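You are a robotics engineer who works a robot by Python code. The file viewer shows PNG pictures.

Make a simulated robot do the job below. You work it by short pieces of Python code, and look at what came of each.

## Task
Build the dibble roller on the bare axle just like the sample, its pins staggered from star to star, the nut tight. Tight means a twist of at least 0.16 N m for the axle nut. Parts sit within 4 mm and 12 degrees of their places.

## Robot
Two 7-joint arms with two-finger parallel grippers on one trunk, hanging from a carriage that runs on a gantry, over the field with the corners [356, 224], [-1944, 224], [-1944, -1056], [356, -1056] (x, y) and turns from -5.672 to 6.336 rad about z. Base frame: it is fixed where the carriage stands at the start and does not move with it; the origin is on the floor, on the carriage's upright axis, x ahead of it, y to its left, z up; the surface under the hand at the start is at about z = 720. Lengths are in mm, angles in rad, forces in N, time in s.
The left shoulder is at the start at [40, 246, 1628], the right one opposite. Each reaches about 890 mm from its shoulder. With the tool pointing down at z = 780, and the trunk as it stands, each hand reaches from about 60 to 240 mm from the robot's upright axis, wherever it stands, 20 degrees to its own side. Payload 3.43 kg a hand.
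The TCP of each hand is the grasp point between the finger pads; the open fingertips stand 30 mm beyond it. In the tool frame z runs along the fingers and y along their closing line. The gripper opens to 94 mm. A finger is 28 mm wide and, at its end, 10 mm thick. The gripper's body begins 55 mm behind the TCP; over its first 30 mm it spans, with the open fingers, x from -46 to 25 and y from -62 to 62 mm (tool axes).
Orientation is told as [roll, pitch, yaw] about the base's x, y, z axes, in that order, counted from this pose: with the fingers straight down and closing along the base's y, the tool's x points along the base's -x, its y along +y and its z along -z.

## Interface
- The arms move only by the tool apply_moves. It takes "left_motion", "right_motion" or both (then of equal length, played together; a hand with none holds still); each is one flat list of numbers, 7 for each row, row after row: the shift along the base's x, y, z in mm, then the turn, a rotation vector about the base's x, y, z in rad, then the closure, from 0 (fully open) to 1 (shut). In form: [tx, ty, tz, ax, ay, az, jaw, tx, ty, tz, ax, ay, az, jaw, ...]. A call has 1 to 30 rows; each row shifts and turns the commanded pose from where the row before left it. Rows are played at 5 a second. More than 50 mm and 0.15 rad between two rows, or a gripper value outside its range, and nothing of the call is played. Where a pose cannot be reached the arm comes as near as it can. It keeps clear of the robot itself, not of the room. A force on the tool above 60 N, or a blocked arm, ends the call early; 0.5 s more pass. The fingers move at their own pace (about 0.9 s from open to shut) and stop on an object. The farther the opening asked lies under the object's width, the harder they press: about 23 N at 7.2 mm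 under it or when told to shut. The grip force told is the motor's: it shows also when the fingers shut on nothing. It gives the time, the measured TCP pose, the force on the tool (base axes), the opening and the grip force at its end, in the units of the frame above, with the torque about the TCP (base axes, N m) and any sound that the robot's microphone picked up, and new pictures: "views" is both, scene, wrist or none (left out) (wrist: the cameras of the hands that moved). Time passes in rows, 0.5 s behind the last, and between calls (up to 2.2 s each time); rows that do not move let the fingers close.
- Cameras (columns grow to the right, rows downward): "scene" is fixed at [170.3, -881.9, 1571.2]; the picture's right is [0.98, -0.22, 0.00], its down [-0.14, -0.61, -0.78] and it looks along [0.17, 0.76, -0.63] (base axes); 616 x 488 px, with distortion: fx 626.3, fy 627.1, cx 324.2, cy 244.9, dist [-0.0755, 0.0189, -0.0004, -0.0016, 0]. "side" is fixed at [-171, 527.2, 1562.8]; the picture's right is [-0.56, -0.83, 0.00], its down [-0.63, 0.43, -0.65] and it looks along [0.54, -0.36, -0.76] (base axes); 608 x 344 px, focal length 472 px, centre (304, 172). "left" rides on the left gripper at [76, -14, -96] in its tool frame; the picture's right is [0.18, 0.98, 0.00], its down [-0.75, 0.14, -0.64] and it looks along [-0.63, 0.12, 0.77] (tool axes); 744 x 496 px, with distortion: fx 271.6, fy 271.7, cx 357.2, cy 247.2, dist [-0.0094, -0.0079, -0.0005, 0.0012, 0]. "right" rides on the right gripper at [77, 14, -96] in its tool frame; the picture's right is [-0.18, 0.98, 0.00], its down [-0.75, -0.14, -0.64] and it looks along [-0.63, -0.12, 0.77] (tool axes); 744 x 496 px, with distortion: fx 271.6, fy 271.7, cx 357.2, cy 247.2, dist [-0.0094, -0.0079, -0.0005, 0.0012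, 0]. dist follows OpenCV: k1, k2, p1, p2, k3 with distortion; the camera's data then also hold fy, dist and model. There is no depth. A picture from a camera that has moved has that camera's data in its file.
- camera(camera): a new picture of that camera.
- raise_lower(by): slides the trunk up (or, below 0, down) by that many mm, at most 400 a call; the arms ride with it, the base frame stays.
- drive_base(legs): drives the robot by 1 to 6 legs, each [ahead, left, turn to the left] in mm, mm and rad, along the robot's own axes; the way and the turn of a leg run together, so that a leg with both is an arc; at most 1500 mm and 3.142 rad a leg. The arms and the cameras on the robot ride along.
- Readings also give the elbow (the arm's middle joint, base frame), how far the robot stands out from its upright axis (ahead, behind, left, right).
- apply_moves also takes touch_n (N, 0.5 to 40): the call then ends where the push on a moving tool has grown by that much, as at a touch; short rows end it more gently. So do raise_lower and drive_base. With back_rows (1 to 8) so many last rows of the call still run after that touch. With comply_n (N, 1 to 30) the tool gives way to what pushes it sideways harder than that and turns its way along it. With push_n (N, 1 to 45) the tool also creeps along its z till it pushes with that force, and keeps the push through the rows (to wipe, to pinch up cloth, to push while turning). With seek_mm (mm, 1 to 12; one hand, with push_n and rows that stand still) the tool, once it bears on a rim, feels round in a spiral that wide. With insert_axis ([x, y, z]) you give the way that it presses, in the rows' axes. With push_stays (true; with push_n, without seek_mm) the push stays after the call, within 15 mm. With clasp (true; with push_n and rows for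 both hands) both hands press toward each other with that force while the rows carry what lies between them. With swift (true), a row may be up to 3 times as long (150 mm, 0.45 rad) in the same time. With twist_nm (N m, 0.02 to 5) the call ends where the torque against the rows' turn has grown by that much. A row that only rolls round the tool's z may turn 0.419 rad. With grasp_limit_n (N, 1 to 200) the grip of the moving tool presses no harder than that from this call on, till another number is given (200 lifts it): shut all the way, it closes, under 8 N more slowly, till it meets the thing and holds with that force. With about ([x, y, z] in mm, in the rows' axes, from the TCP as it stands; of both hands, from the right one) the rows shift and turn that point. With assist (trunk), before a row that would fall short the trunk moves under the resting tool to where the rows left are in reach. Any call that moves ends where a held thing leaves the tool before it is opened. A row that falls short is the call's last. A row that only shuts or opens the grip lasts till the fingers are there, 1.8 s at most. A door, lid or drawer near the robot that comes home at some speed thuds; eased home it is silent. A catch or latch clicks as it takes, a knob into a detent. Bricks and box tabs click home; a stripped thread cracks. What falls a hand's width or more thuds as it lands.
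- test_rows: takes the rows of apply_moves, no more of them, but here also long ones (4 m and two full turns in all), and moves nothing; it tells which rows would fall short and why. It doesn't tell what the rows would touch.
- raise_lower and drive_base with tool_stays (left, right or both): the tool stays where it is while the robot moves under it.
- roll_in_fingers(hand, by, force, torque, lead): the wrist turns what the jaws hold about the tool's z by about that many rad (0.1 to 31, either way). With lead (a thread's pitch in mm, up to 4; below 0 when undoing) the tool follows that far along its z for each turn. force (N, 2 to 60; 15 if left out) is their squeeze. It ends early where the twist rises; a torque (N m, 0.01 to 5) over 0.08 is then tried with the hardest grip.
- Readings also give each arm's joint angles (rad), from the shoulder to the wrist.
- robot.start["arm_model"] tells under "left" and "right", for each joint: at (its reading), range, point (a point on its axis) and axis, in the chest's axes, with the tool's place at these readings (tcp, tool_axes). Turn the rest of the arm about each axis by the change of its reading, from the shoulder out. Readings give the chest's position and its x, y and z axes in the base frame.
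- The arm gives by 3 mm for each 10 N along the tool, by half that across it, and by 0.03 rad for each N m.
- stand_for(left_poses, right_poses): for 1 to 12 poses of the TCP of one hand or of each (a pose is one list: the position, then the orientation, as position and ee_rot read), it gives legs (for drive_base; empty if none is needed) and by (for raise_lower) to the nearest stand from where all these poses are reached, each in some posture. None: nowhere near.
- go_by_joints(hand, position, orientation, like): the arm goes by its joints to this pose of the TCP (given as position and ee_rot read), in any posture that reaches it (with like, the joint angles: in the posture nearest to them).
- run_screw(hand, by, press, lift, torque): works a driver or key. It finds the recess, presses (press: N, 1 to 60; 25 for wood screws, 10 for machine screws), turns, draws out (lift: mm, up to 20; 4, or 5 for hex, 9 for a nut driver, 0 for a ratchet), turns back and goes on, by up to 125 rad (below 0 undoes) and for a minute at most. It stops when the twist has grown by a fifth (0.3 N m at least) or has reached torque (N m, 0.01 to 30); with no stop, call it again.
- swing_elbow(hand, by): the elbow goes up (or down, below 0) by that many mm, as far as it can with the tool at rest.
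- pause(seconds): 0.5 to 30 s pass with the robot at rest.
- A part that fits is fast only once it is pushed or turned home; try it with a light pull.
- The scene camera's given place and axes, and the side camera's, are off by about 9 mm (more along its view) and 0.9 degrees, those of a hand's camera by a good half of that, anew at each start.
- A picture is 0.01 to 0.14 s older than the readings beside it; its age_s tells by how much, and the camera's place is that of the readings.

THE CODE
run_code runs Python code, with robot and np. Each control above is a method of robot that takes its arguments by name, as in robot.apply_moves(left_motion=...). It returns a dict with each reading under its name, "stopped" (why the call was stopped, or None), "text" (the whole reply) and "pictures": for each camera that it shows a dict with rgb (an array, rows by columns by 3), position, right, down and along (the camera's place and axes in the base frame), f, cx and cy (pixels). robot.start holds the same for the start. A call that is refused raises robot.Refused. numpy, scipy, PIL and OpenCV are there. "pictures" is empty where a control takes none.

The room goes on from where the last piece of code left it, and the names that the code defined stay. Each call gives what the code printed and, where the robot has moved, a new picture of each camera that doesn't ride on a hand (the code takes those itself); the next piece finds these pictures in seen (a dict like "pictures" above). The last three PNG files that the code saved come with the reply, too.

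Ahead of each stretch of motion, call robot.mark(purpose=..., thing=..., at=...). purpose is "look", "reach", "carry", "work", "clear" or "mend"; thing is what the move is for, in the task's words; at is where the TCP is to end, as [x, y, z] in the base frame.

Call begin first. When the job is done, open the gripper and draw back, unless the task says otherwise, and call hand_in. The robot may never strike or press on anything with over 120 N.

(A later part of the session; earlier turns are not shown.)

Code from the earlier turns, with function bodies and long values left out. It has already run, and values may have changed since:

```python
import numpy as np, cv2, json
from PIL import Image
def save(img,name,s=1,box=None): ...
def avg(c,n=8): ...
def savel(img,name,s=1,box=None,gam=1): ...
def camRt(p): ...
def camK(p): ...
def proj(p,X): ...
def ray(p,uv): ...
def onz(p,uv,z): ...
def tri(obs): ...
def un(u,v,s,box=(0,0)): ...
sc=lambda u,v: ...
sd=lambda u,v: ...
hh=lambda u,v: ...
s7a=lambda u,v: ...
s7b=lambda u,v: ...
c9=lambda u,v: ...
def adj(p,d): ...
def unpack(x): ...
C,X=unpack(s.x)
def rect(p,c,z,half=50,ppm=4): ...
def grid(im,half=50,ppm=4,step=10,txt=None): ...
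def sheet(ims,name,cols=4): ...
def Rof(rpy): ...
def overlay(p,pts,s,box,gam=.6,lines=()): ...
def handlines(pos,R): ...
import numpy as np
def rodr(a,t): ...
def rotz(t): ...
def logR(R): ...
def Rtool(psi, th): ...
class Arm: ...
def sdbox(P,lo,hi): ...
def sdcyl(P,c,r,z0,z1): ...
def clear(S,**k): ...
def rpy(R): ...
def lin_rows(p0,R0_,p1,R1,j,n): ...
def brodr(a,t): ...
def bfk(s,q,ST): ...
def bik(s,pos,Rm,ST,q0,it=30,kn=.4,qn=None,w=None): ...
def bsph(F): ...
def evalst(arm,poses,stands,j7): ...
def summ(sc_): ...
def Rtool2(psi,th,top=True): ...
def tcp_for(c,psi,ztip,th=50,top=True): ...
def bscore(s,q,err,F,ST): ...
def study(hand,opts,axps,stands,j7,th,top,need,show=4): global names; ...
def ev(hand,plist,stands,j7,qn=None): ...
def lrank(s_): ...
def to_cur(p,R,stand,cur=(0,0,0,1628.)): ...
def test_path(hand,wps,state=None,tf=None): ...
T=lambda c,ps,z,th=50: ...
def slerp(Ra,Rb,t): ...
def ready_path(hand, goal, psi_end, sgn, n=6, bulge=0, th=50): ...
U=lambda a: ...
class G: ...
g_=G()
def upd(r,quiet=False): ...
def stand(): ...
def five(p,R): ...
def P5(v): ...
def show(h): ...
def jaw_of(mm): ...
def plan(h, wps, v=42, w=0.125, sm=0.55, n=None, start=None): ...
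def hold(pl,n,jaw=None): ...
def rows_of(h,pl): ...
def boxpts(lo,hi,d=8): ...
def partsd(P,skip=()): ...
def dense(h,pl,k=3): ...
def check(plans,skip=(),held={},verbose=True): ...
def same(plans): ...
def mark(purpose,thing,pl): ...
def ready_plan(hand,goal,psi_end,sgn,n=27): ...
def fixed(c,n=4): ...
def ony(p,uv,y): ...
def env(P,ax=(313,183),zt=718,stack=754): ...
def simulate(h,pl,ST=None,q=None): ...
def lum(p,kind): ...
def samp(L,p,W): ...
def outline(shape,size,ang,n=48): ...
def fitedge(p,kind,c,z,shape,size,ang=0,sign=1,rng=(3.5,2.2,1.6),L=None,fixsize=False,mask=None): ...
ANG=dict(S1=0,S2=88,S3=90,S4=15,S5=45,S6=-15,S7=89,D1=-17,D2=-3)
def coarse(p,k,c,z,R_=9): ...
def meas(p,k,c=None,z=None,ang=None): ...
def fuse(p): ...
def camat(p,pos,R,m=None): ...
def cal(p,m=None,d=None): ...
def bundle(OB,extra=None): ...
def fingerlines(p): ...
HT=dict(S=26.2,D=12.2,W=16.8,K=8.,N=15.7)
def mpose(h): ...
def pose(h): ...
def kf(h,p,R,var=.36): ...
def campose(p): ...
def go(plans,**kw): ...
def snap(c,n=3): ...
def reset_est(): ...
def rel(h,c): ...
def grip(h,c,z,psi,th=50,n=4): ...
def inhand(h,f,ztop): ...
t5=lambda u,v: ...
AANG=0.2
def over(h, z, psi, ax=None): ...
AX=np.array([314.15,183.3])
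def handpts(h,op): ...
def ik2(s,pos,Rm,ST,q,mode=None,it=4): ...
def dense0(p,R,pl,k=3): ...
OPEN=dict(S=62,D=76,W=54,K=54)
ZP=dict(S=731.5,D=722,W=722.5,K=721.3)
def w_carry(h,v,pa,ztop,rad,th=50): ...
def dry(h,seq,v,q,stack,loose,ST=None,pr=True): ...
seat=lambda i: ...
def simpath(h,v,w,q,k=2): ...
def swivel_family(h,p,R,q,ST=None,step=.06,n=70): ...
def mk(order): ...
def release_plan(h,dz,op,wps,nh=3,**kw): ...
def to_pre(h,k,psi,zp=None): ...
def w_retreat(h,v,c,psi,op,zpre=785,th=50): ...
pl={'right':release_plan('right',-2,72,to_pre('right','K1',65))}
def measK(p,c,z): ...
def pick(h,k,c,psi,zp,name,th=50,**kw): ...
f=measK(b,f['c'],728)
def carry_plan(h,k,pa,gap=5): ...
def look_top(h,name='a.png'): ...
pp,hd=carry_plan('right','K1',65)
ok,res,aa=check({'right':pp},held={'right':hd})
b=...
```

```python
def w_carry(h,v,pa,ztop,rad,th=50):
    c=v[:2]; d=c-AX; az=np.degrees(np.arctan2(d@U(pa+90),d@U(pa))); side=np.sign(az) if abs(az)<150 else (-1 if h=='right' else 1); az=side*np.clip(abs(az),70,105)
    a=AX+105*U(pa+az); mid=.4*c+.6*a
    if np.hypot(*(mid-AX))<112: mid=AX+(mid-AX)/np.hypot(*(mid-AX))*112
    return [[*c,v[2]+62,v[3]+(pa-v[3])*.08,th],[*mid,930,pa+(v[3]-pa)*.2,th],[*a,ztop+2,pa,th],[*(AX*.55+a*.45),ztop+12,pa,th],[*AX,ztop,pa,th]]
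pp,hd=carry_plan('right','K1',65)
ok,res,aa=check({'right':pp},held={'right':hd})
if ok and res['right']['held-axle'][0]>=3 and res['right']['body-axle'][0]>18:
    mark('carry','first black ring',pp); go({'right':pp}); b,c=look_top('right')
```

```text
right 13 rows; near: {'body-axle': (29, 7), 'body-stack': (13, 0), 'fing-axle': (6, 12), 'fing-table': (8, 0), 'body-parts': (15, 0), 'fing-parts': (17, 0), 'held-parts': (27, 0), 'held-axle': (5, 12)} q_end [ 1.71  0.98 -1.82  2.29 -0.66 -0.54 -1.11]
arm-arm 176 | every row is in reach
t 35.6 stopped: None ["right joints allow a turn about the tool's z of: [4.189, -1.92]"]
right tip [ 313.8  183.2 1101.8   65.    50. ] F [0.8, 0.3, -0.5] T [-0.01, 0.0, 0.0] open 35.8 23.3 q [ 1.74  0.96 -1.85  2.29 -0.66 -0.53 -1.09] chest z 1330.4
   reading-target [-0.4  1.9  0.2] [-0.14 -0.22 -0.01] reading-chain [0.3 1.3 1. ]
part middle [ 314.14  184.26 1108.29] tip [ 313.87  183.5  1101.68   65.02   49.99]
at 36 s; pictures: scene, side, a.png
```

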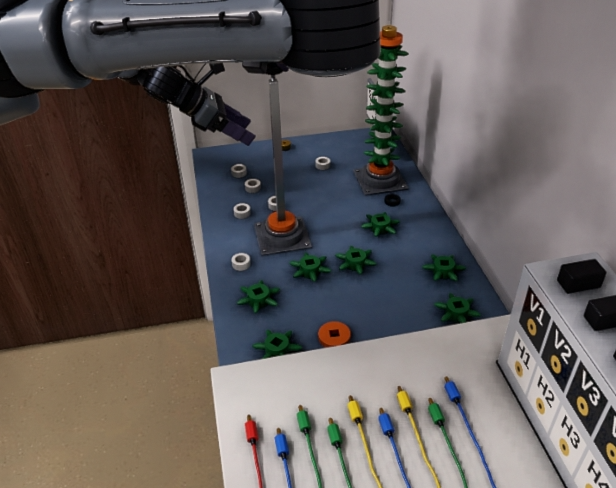

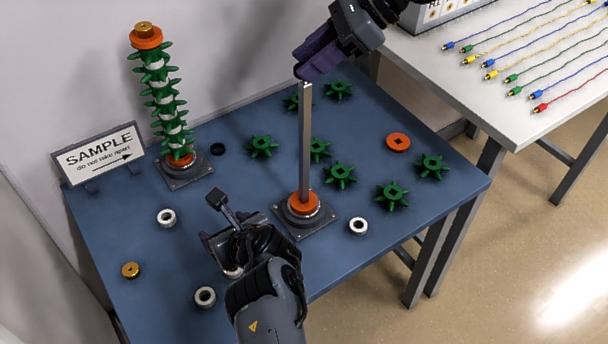

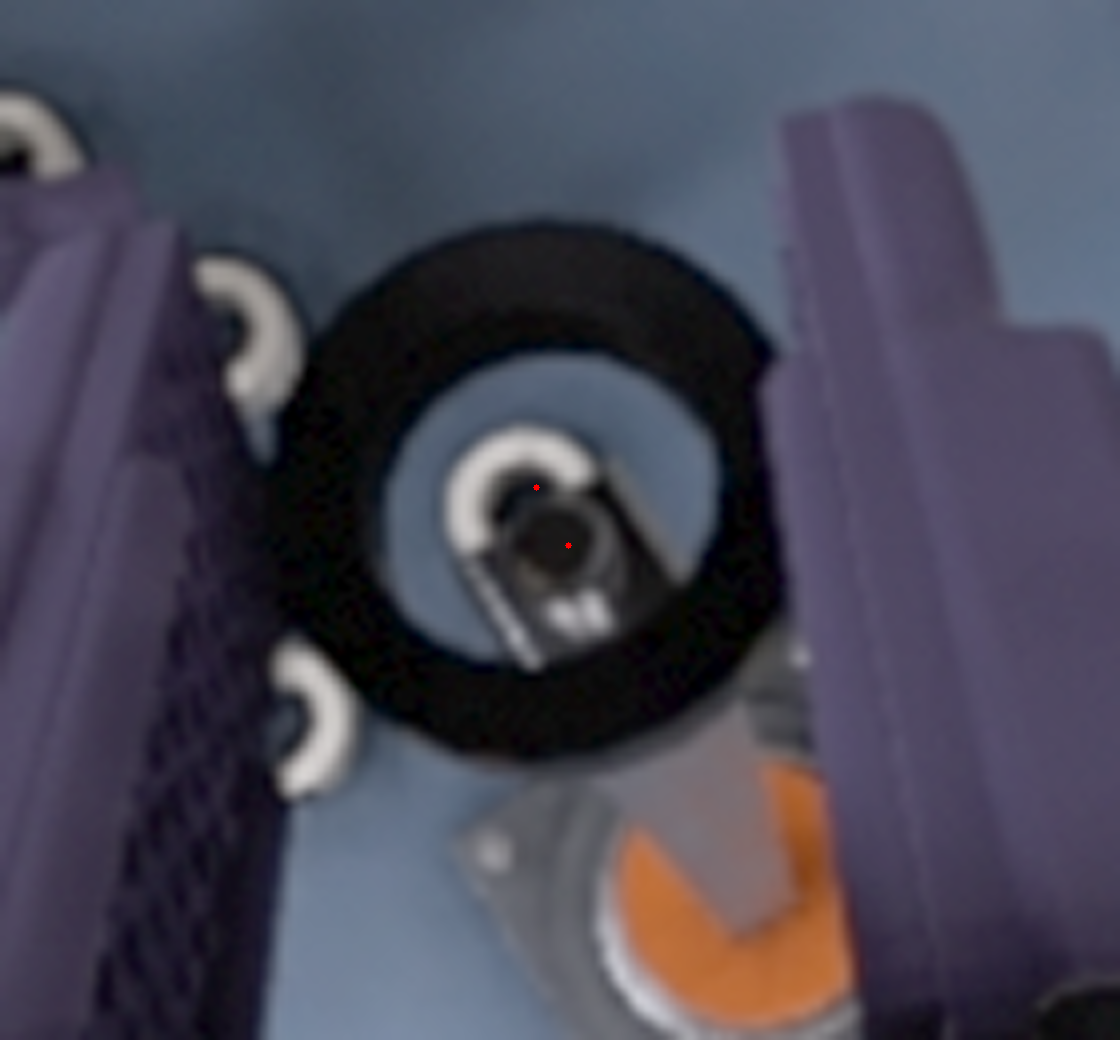

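```python
def stud(b,u,v):
    box=(290,160) if b['cam']=='right' else (280,160)
    a=onz(b,[un(u,v,8,box)],1095.3)[0][:2]; print('axle seen at',a); return a
def thread(h,k,ax,pa,name,zb=1066):
    H=g_.held[h]; dz=HT[k[0]]-H['top']; o=over(h,1097+dz,pa,ax); g_.ax=ax
    pp=[(*P5(np.r_[o[:2],z+dz,o[3:]]),1.) for z in np.linspace(1097,zb,7)]
    mark('carry',name,pp); r=go({h:pp},touch_n=12); return r['stopped'] is None
def slide(h,k,seatz,name,gap=1.5):
    H=g_.held[h]; dz=HT[k[0]]-H['top']; v=five(*pose(h)); rad=dict(S=44,D=29,W=19,K=19)[k[0]]
    pp=plan(h,[np.r_[v[:2],seatz+dz+gap,v[3:]]],v=33)
    ok,res,aa=check({h:pp},held={h:(g_.s[h+'_opening'],rad,dz)})
    if not ok or aa<15: print('NOT PLAYED'); return False
    mark('carry',name,pp); r=go({h:pp}); return r['stopped'] is None
ax=stud(b,557,542)
if thread('right','K1',ax,65,'first black ring'):
    slide('right','K1',767.2,'first black ring')
b=snap('right'); savel(b['rgb'],'a.png',3,(120,0,620,330),.6)
```

```text
axle seen at [313.59 183.91]
t 37.6 stopped: None ["right joints allow a turn about the tool's z of: [4.363, -1.92]"]
right tip [ 313.2  183.4 1067.    65.    50. ] F [0.1, -0.3, -1.0] T [0.03, -0.05, 0.03] open 35.8 23.6 q [ 1.65  0.96 -1.9   2.26 -0.53 -0.58 -1.2 ] chest z 1333.0
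   reading-target [-0.5  1.1 -1.7] [-0.09  0.16 -0.03] reading-chain [ 0.1  1.5 -0.9]
right 11 rows; near: {'body-axle': (11, 4), 'fing-axle': (6, 10), 'fing-stack': (3, 10)} q_end [ 1.05  0.66 -2.15  1.61  0.31 -0.47 -1.76]
arm-arm 117 | every row is in reach
t 40.2 stopped: None ["right joints allow a turn about the tool's z of: [6.283, -1.396]"]
right tip [313.2 183.4 770.   65.   49.9] F [0.5, -0.1, 0.3] T [-0.03, 0.02, 0.01] open 35.3 23.0 q [ 1.05  0.66 -2.15  1.61  0.3  -0.46 -1.76] chest z 1332.9
   reading-target [ 0.2 -0.2 -0.2] [0.06 0.26 0.09] reading-chain [0.7 0.5 0.2]
at 40 s; pictures: scene, side, a.png
```

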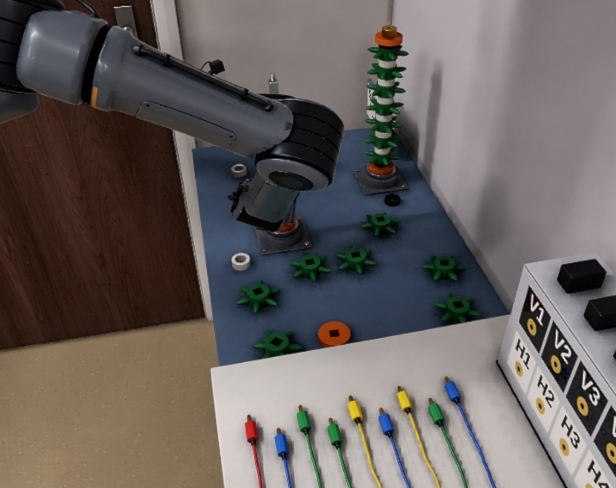

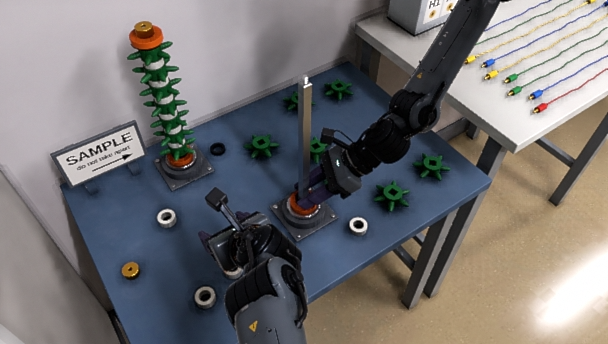

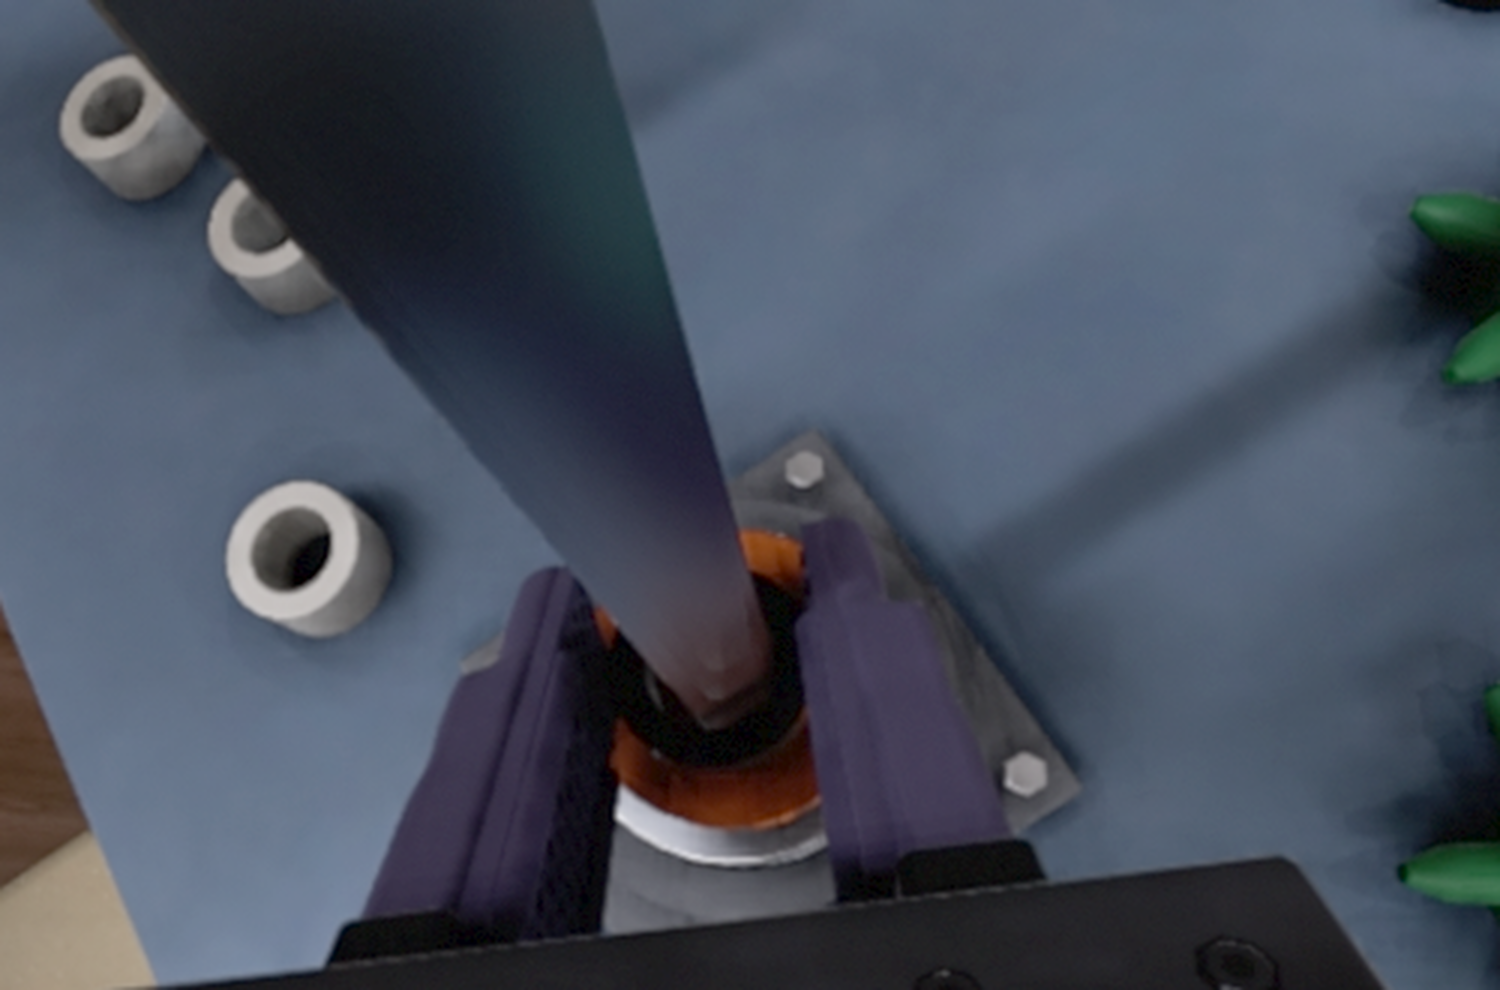

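```python
AX=np.array([313.9,183.5]); g_.stack=768
def to_pre(h,k,psi,zp=None):
    zp=zp or ZP[k[0]]+30
    def f(v):
        w=w_retreat(h,v,X[k],psi,OPEN[k[0]],zpre=800); return w+[[*X[k][:2],zp,psi,50,OPEN[k[0]]]]
    return f
pl={'right':release_plan('right',0,54,to_pre('right','S6',-16.3))}
lp=plan('left',[[*X['W4'][:2],752,0,50,56]],v=25)
pl['left']=[(*pose('left'),g_.jaw['left'])]*(len(pl['right'])-len(lp))+lp
ok,res,aa=check(pl,skip=['S6','W4'],held={'right':(36,0,-1000)})
def safe(res,lim=dict()):
    L={'fing-axle':5,'body-axle':10,'fing-parts':5,'body-parts':5,'held-axle':3,'held-parts':8,'fing-table':1,'fing-stack':-99}; L.update(lim)
    bad={(h,k):v for h in res for k,v in res[h].items() if k!='ik' and v[0]<L.get(k,10)}
    if bad: print('UNSAFE',bad)
    return not bad
if ok and safe(res) and aa>20:
    mark('reach','first star',pl['right']); go(pl); b=snap('right'); a=snap('left'); savel(b['rgb'],'a.png',3,(120,0,620,330),.7); savel(a['rgb'],'b.png',3,(120,0,620,330),.7)
```

```text
left 19 rows; near: {'fing-table': (32, 18), 'fing-parts': (28, 18)} q_end [ 0.65  0.56 -1.45  1.35  0.04 -0.39 -2.07]
right 19 rows; near: {'body-axle': (11, 0), 'fing-axle': (6, 0), 'fing-stack': (2, 2)} q_end [ 0.86  0.51 -1.44  0.82 -0.22 -0.92 -1.03]
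arm-arm 139 | every row is in reach
t 45.0 stopped: None ["left joints allow a turn about the tool's z of: [1.745, -4.014]", "right joints allow a turn about the tool's z of: [6.283, -3.142]"]
right tip [613.1  -7.2 763.4 -16.3  49.9] F [-0.9, 0.2, -0.1] T [-0.03, -0.03, 0.0] open 62.4 0.0 q [ 0.83  0.51 -1.38  0.84 -0.18 -0.93 -1.1 ] chest z 1332.8
   reading-target [ 1.5 -2.4  1.9] [-0.08  0.12  0.03] reading-chain [0. 0. 0.]
left tip [276.5 378.9 751.3  -0.1  50. ] F [-0.1, -0.1, -0.3] T [0.01, -0.02, 0.0] open 56.9 0.1 q [ 0.66  0.55 -1.45  1.34  0.04 -0.38 -2.07] chest z 1332.8
   reading-target [ 1.3 -0.3 -2.6] [-0.11  0.04 -0.28] reading-chain [ 1.3 -0.3 -2.6]
at 45 s; pictures: scene, side, a.png, b.png
```

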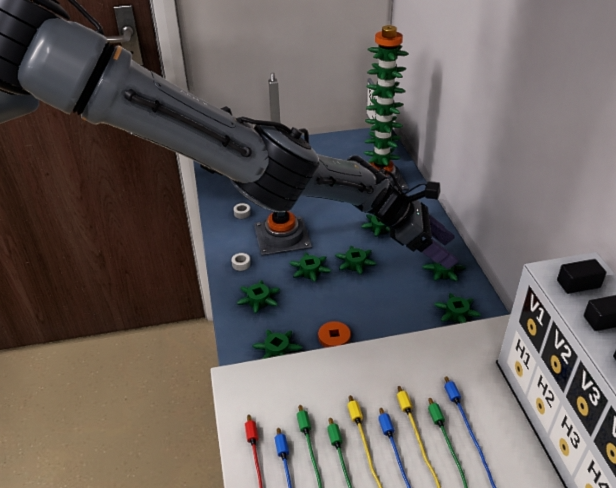

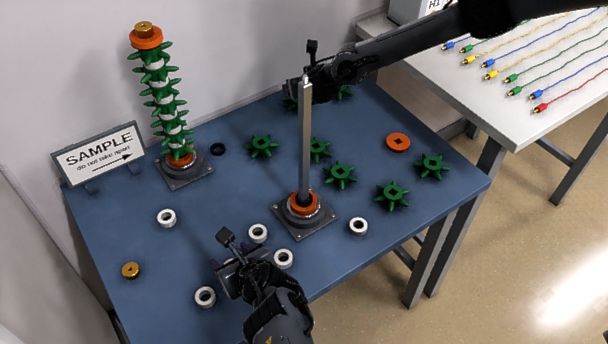

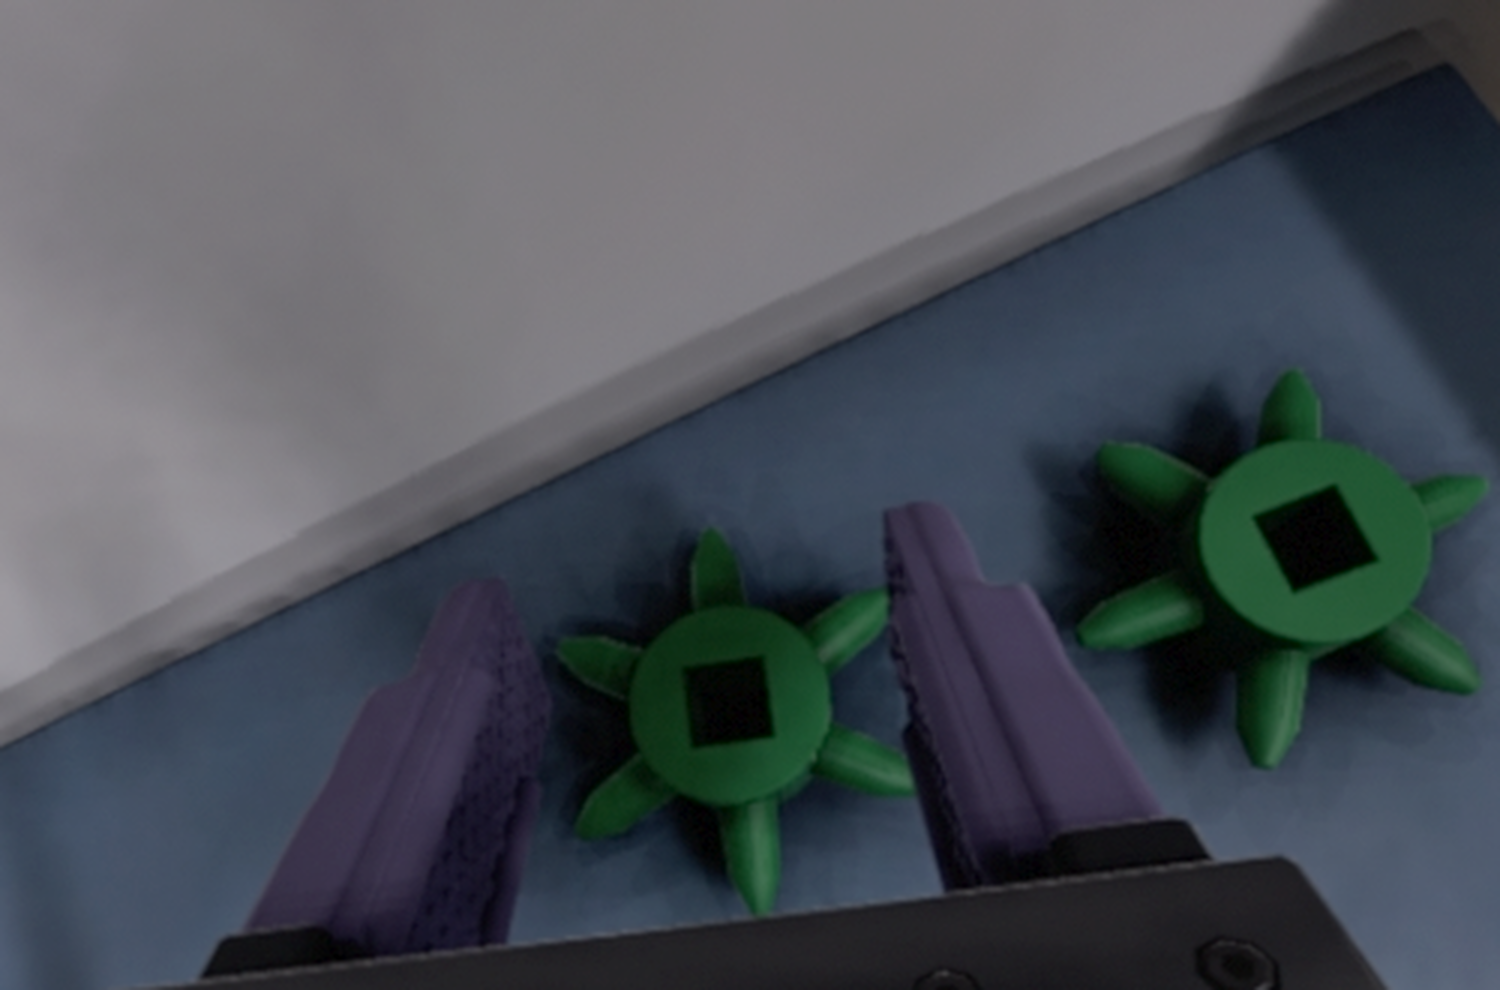

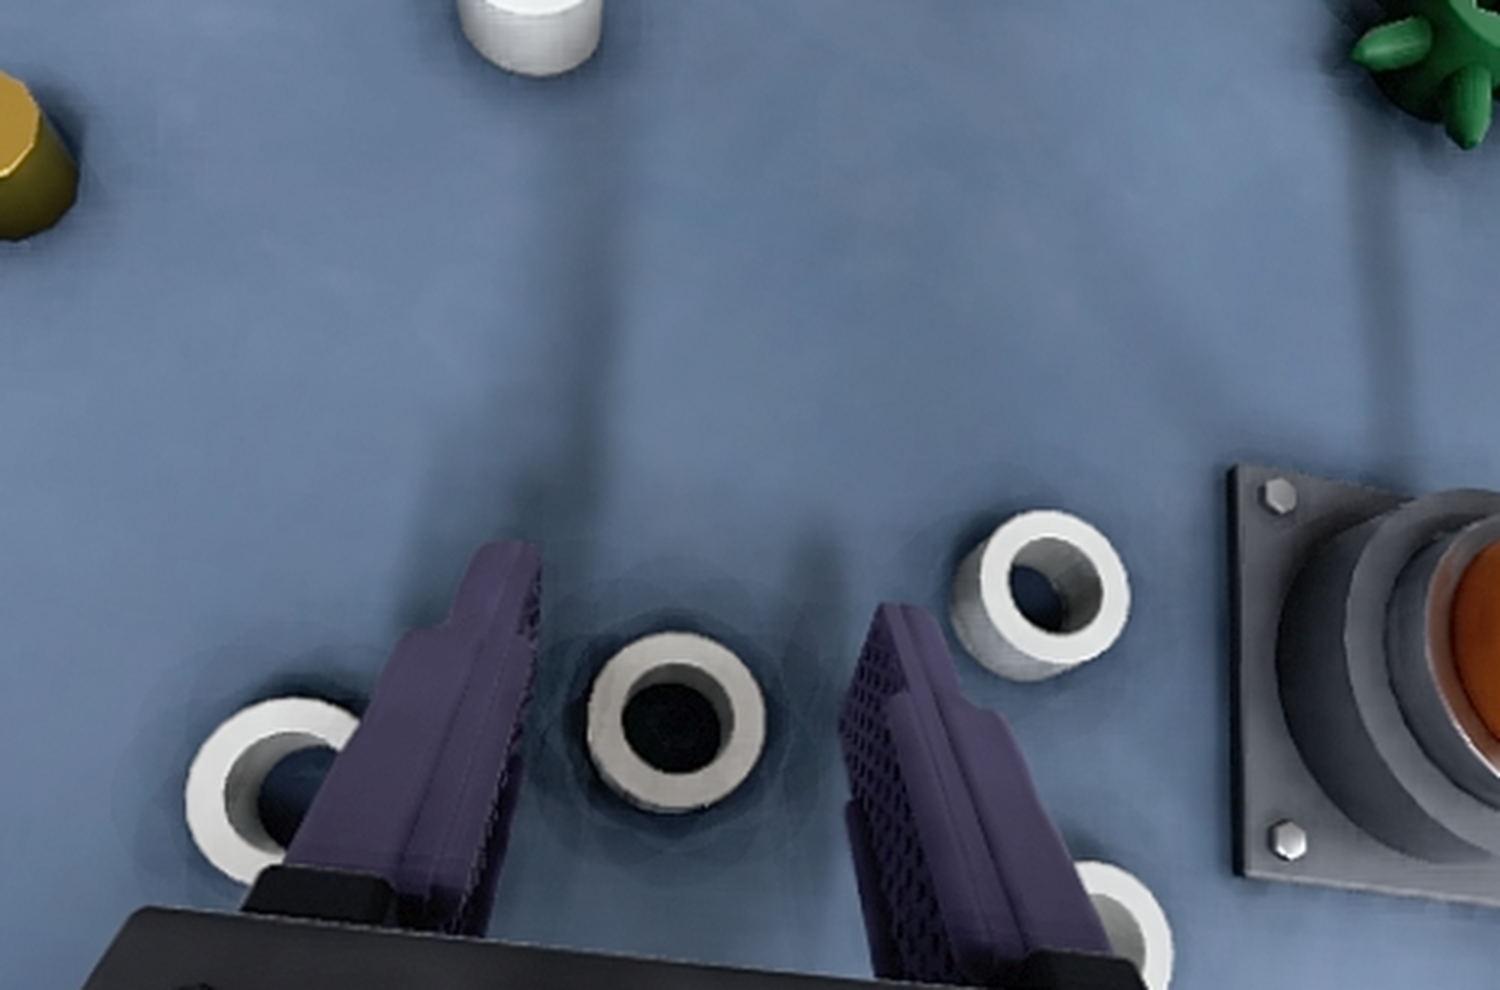

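```python
ZP['S']=733.8
fs=meas(b,'S6'); fw=meas(a,'W4'); print(fs['c'],fs['ang'],fs['size'],fs['n'],fw['c'],fw['size'],fw['n'])
def pick_plan(h,k,c,psi,th=50):
    zp=ZP[k[0]]; c=np.array(c[:2])+(.6 if k[0]=='S' else -.3)*U(psi)
    pp=plan(h,[[*c,zp+11,psi,th],[*c,zp,psi,th]],v=20,sm=0,n=3); return pp+hold(pp,3,1.)
pl={'right':pick_plan('right','S6',fs['c'],fs['ang']),'left':pick_plan('left','W4',fw['c'],0)}
ok,res,aa=check(pl,skip=['S6','W4'],held={'right':(40,0,-1000),'left':(36,0,-1000)})
def after_pick(h,k,name='a.png',ang=None):
    b=snap(h); v=five(*pose(h)); f=meas(b,k,c=v[:2],ang=ang); print(k,'rel',rel(h,f['c']),'ang',round(f['ang'],2),'size',round(f['size'],2),f['n'])
    inhand(h,f,X[k][2]); g_.loose.remove(k); savel(b['rgb'],name,5,(250,130,460,310),.6); return f
if ok and safe(res):
    mark('reach','first star and first spacer',pl['right']); go(pl); after_pick('right','S6'); after_pick('left','W4','b.png')
```

```text
[612.46  -6.01] -16.49268486742345 17.45736052443384 48 [275.83 378.94] 23.820664550852737 48
left 6 rows; near: {'fing-table': (2, 2), 'fing-parts': (9, 2)} q_end [ 0.63  0.5  -1.47  1.24  0.08 -0.33 -2.08]
right 6 rows; near: {'fing-table': (14, 5), 'fing-parts': (32, 2)} q_end [ 0.82  0.41 -1.41  0.64 -0.12 -0.84 -1.11]
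arm-arm 305 | every row is in reach
t 47.1 stopped: None ["left joints allow a turn about the tool's z of: [1.745, -4.014]", "right joints allow a turn about the tool's z of: [6.283, -2.967]"]
right tip [612.1  -6.1 733.7 -16.6  49.9] F [0.3, 0.3, 0.8] T [0.01, -0.04, -0.02] open 40.8 23.1 q [ 0.82  0.42 -1.41  0.65 -0.12 -0.84 -1.11] chest z 1332.8
   reading-target [-2.4  0.3 -0.3] [-0.01  0.22 -0.19] reading-chain [-2.2  1.  -0. ]
left tip [275.4 378.9 722.3   0.   50. ] F [0.2, -0.8, -0.3] T [0.02, -0.01, -0.01] open 35.9 23.5 q [ 0.63  0.5  -1.47  1.24  0.08 -0.33 -2.08] chest z 1332.8
   reading-target [-0.4 -0.2 -1.1] [-0.15 -0.02  0.2 ] reading-chain [ 0.  -0.4 -1.8]
Traceback (most recent call last):
  File "code45", line 12, in <module>
    mark('reach','first star and first spacer',pl['right']); go(pl); after_pick('right','S6'); after_pick('left','W4','b.png')
                                                                     ~~~~~~~~~~^^^^^^^^^^^^^^
  File "code45", line 9, in after_pick
    b=snap(h); v=five(*pose(h)); f=meas(b,k,c=v[:2],ang=ang); print(k,'rel',rel(h,f['c']),'ang',round(f['ang'],2),'size',round(f['size'],2),f['n'])
                                                                                  ~^^^^^
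TypeError: 'NoneType' object is not subscriptable
at 47 s; pictures: scene, side
```

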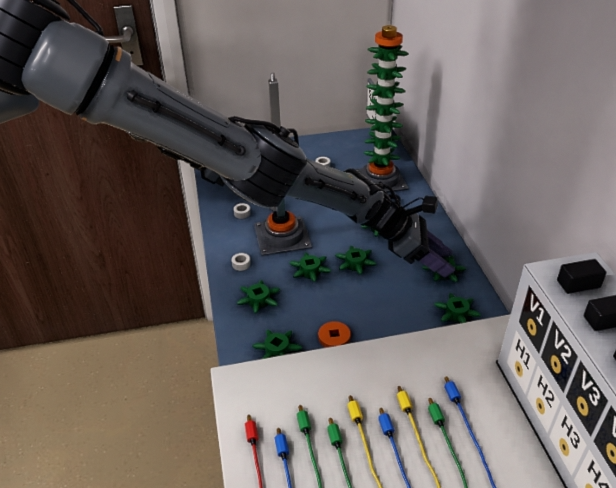

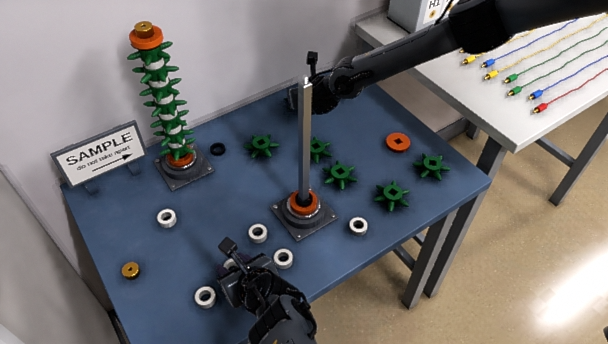

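```python
def meas_near(b,k,c,z,ang):
    if k[0] in'SD': return fitedge(b,k[0],c,z,'s',17.3,ang)
    return fitedge(b,'W',c,z,'c',23.8)
def after_pick(h,k,name='a.png',ang=None):
    b=snap(h); v=five(*pose(h)); f=meas_near(b,k,v[:2],X[k][2],ANG.get(k,0)); print(k,'rel',rel(h,f['c']),'ang',round(f['ang'],2),'size',round(f['size'],2),f['n'])
    inhand(h,f,X[k][2])
    if k in g_.loose: g_.loose.remove(k)
    Image.fromarray(overlay(b,np.c_[f['E'],np.full(len(f['E']),X[k][2])],5,(250,130,460,310),.6)).save(name); return f
after_pick('right','S6'); after_pick('left','W4','b.png');
```

```text
S6 rel [ 0.59 -0.18] ang -16.03 size 17.57 47
in hand {'c': array([-4.11,  0.18, 22.46]), 'up': array([ 0.77,  0.  , -0.64]), 'da': np.float64(0.5918333626774661), 'top': np.float64(12.419948800067914)}
W4 rel [ 0.65 -0.37] ang -0.0 size 23.68 41
in hand {'c': array([-2.64,  0.38, 21.31]), 'up': array([ 0.77,  0.  , -0.64]), 'da': np.float64(-0.08356025093572131), 'top': np.float64(14.283430703099157)}
at 47 s; pictures: a.png, b.png
```

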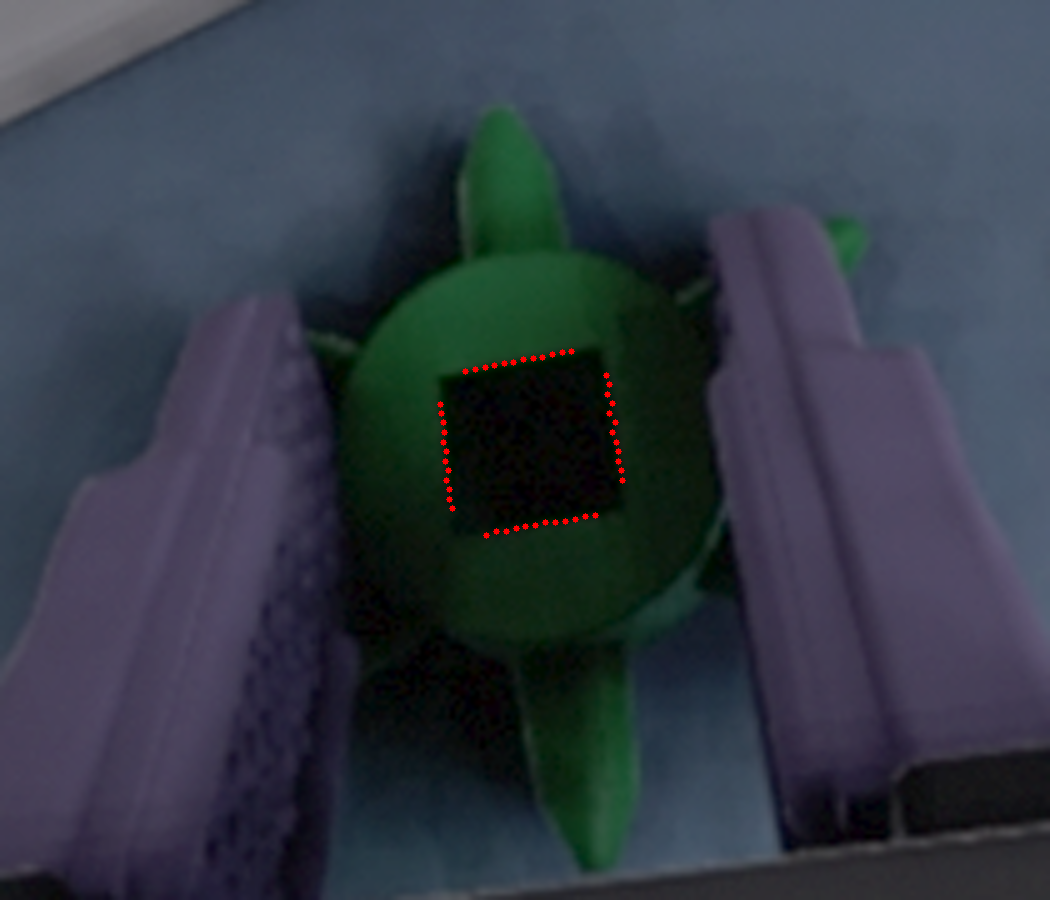

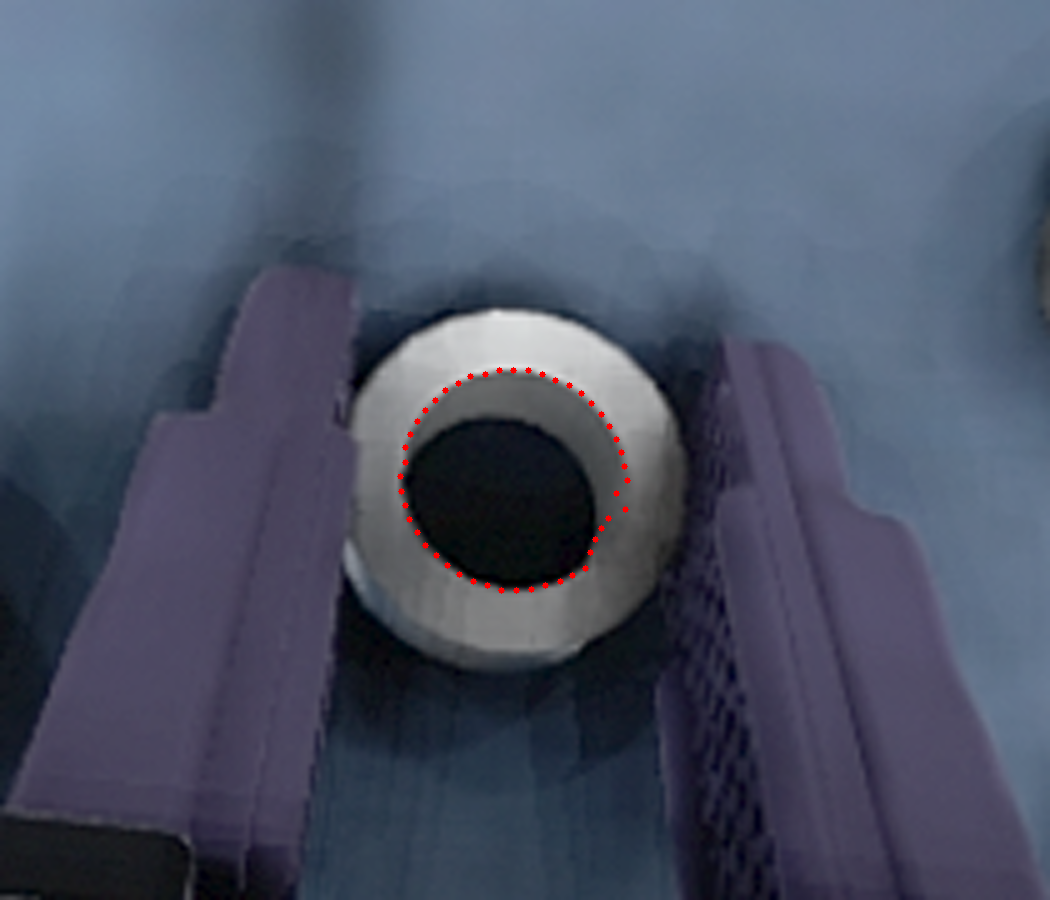

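```python
def carry(h,k,pa,name,extra=None,gap=5):
    pp,hd=carry_plan(h,k,pa,gap); pl={h:pp}
    ok,res,aa=check(pl,held={h:hd})
    if ok and safe(res,{'fing-axle':3}) and aa>20:
        mark('carry',name,pp); go(pl); return look_top(h)
    print('NOT PLAYED'); return None,None
g_.stack=775.2
pa=90+AANG-g_.held['right']['da']
b,c=carry('right','S6',pa,'first star')
```

```text
right 21 rows; near: {'fing-axle': (19, 20), 'fing-table': (20, 0), 'held-parts': (30, 0), 'held-axle': (5, 20)} q_end [ 1.49  1.07 -1.53  2.14 -0.69 -0.06 -1.59]
arm-arm 286 | every row is in reach
t 51.8 stopped: None ["right joints allow a turn about the tool's z of: [4.712, -1.396]"]
right tip [ 314.2  182.7 1113.6   89.7   50.1] F [-1.0, -0.3, -0.1] T [0.01, -0.02, 0.02] open 40.8 23.2 q [ 1.52  1.08 -1.57  2.14 -0.67 -0.05 -1.58] chest z 1332.7
   reading-target [ 1.3 -0.7 -1.4] [0.19 0.04 0.14] reading-chain [ 0.1 -0.  -1.5]
part middle [ 314.33  183.43 1125.81] tip [ 314.12  182.88 1113.39   89.67   50.13]
at 52 s; pictures: scene, side, a.png
```

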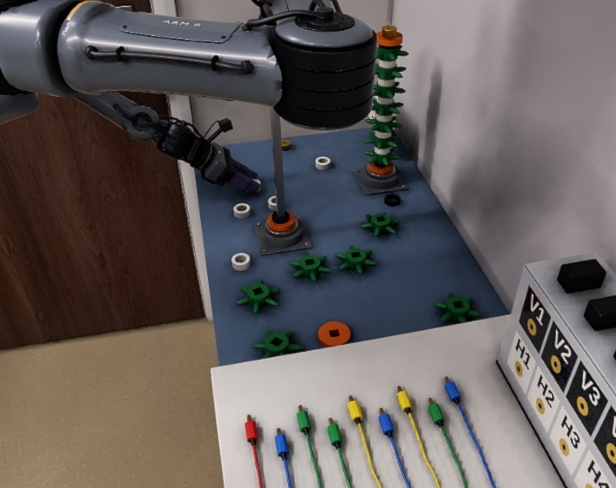

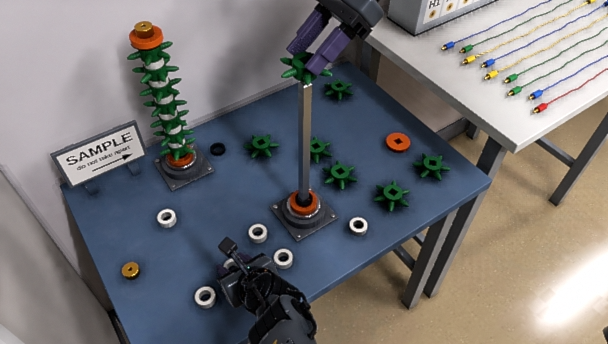

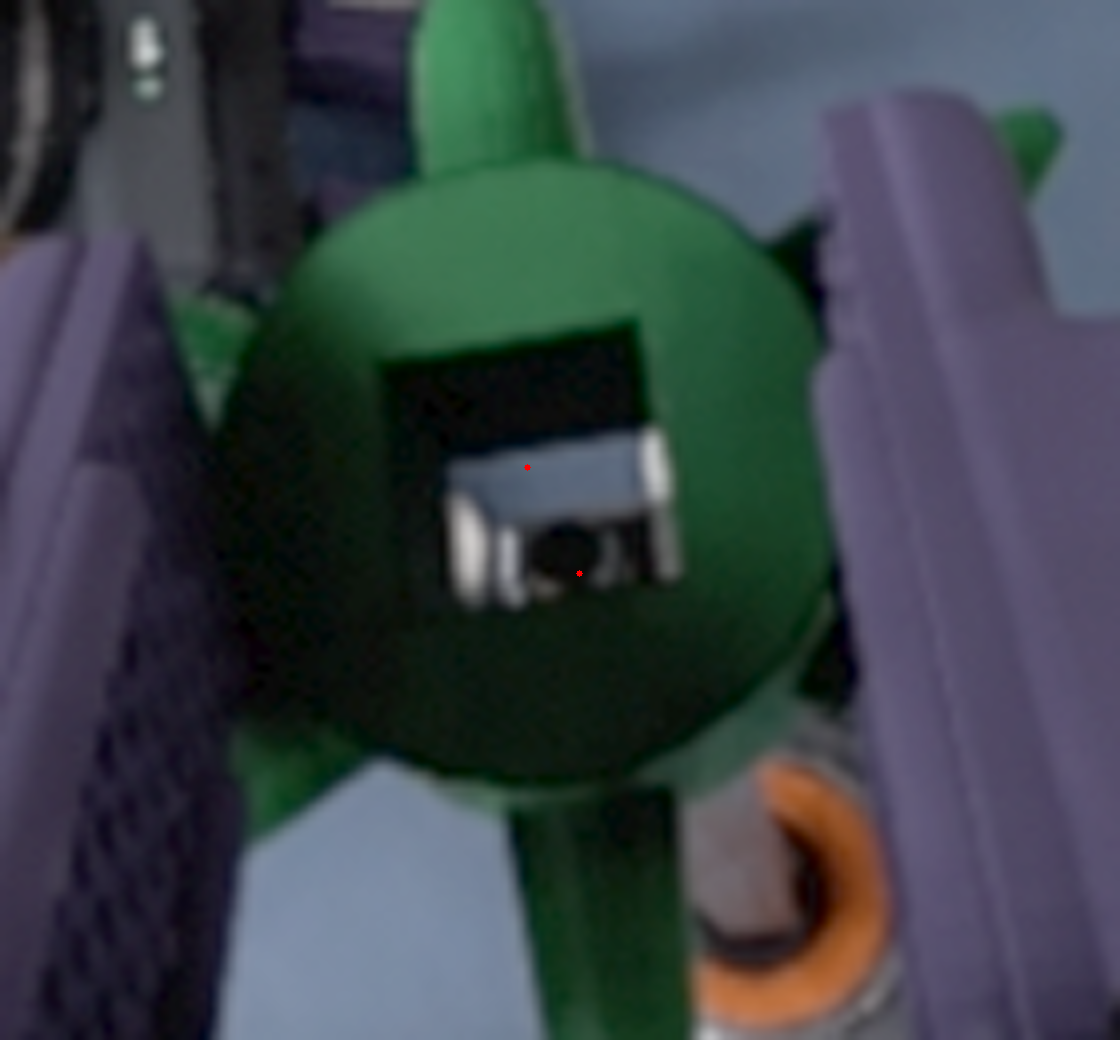

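```python
def recheck(h,k,b,c):
    H=g_.held[h]; v=five(*pose(h)); f=meas_near(b,k,c[:2],c[2],v[3]+H['da']); d=f['c']-c[:2]
    print('shift in hand',d.round(2),'turn',round(f['ang']-v[3]-H['da'],2),'size',round(f['size'],2),'square at',round(f['ang'],1)); return f
f=recheck('right','S6',b,c)
sq=np.array([[*(c[:2]+17.3/2**.5*U(90.2+45+90*i)),c[2]-dz] for dz in(0,26.2) for i in range(4)]); print(((proj(b,sq)-(290,160)+.5)*8).round(0))
ax=stud(b,564,557)
```

```text
shift in hand [-0.33  0.63] turn -1.72 size 16.06 square at 88.5
[[381. 363.]
 [412. 618.]
 [679. 576.]
 [642. 317.]
 [454. 471.]
 [481. 689.]
 [708. 654.]
 [675. 434.]]
axle seen at [312.86 184.96]
at 52 s; pictures: none, as the robot has not moved
```

```python
ax=.8*stud(b,565,560)+.2*AX
if thread('right','S6',ax,pa,'first star',zb=1062):
    slide('right','S6',775.2,'first star')
b=snap('right'); savel(b['rgb'],'a.png',3,(120,0,620,330),.6)
```

```text
axle seen at [312.91 184.71]
t 54.3 stopped: None ["right joints allow a turn about the tool's z of: [4.712, -1.396]"]
right tip [ 312.9  183.7 1075.4   89.6   50. ] F [1.8, 0.6, -1.5] T [0.0, -0.05, -0.01] open 40.8 22.8 q [ 1.44  1.07 -1.61  2.12 -0.59 -0.09 -1.66] chest z 1332.7
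   reading-target [-0.  -1.  -1.7] [ 0.13 -0.11 -0.04] reading-chain [-0.7 -0.4 -2.5]
right 10 rows; near: {'body-axle': (11, 9), 'fing-axle': (8, 0), 'fing-stack': (15, 9)} q_end [ 0.96  0.78 -1.82  1.55 -0.05 -0.01 -2.11]
arm-arm 117 | every row is in reach
t 56.5 stopped: None ["right joints allow a turn about the tool's z of: [6.283, -1.222]"]
right tip [312.9 183.6 790.3  89.6  50.1] F [1.1, -1.3, 4.6] T [-0.06, -0.01, -0.01] open 40.8 23.1 q [ 0.96  0.78 -1.82  1.55 -0.04 -0.   -2.11] chest z 1333.0
   reading-target [-0.2 -0.5 -0.7] [ 0.33 -0.11  0.03] reading-chain [-1.  -0.1 -1.9]
at 57 s; pictures: scene, side, a.png
```

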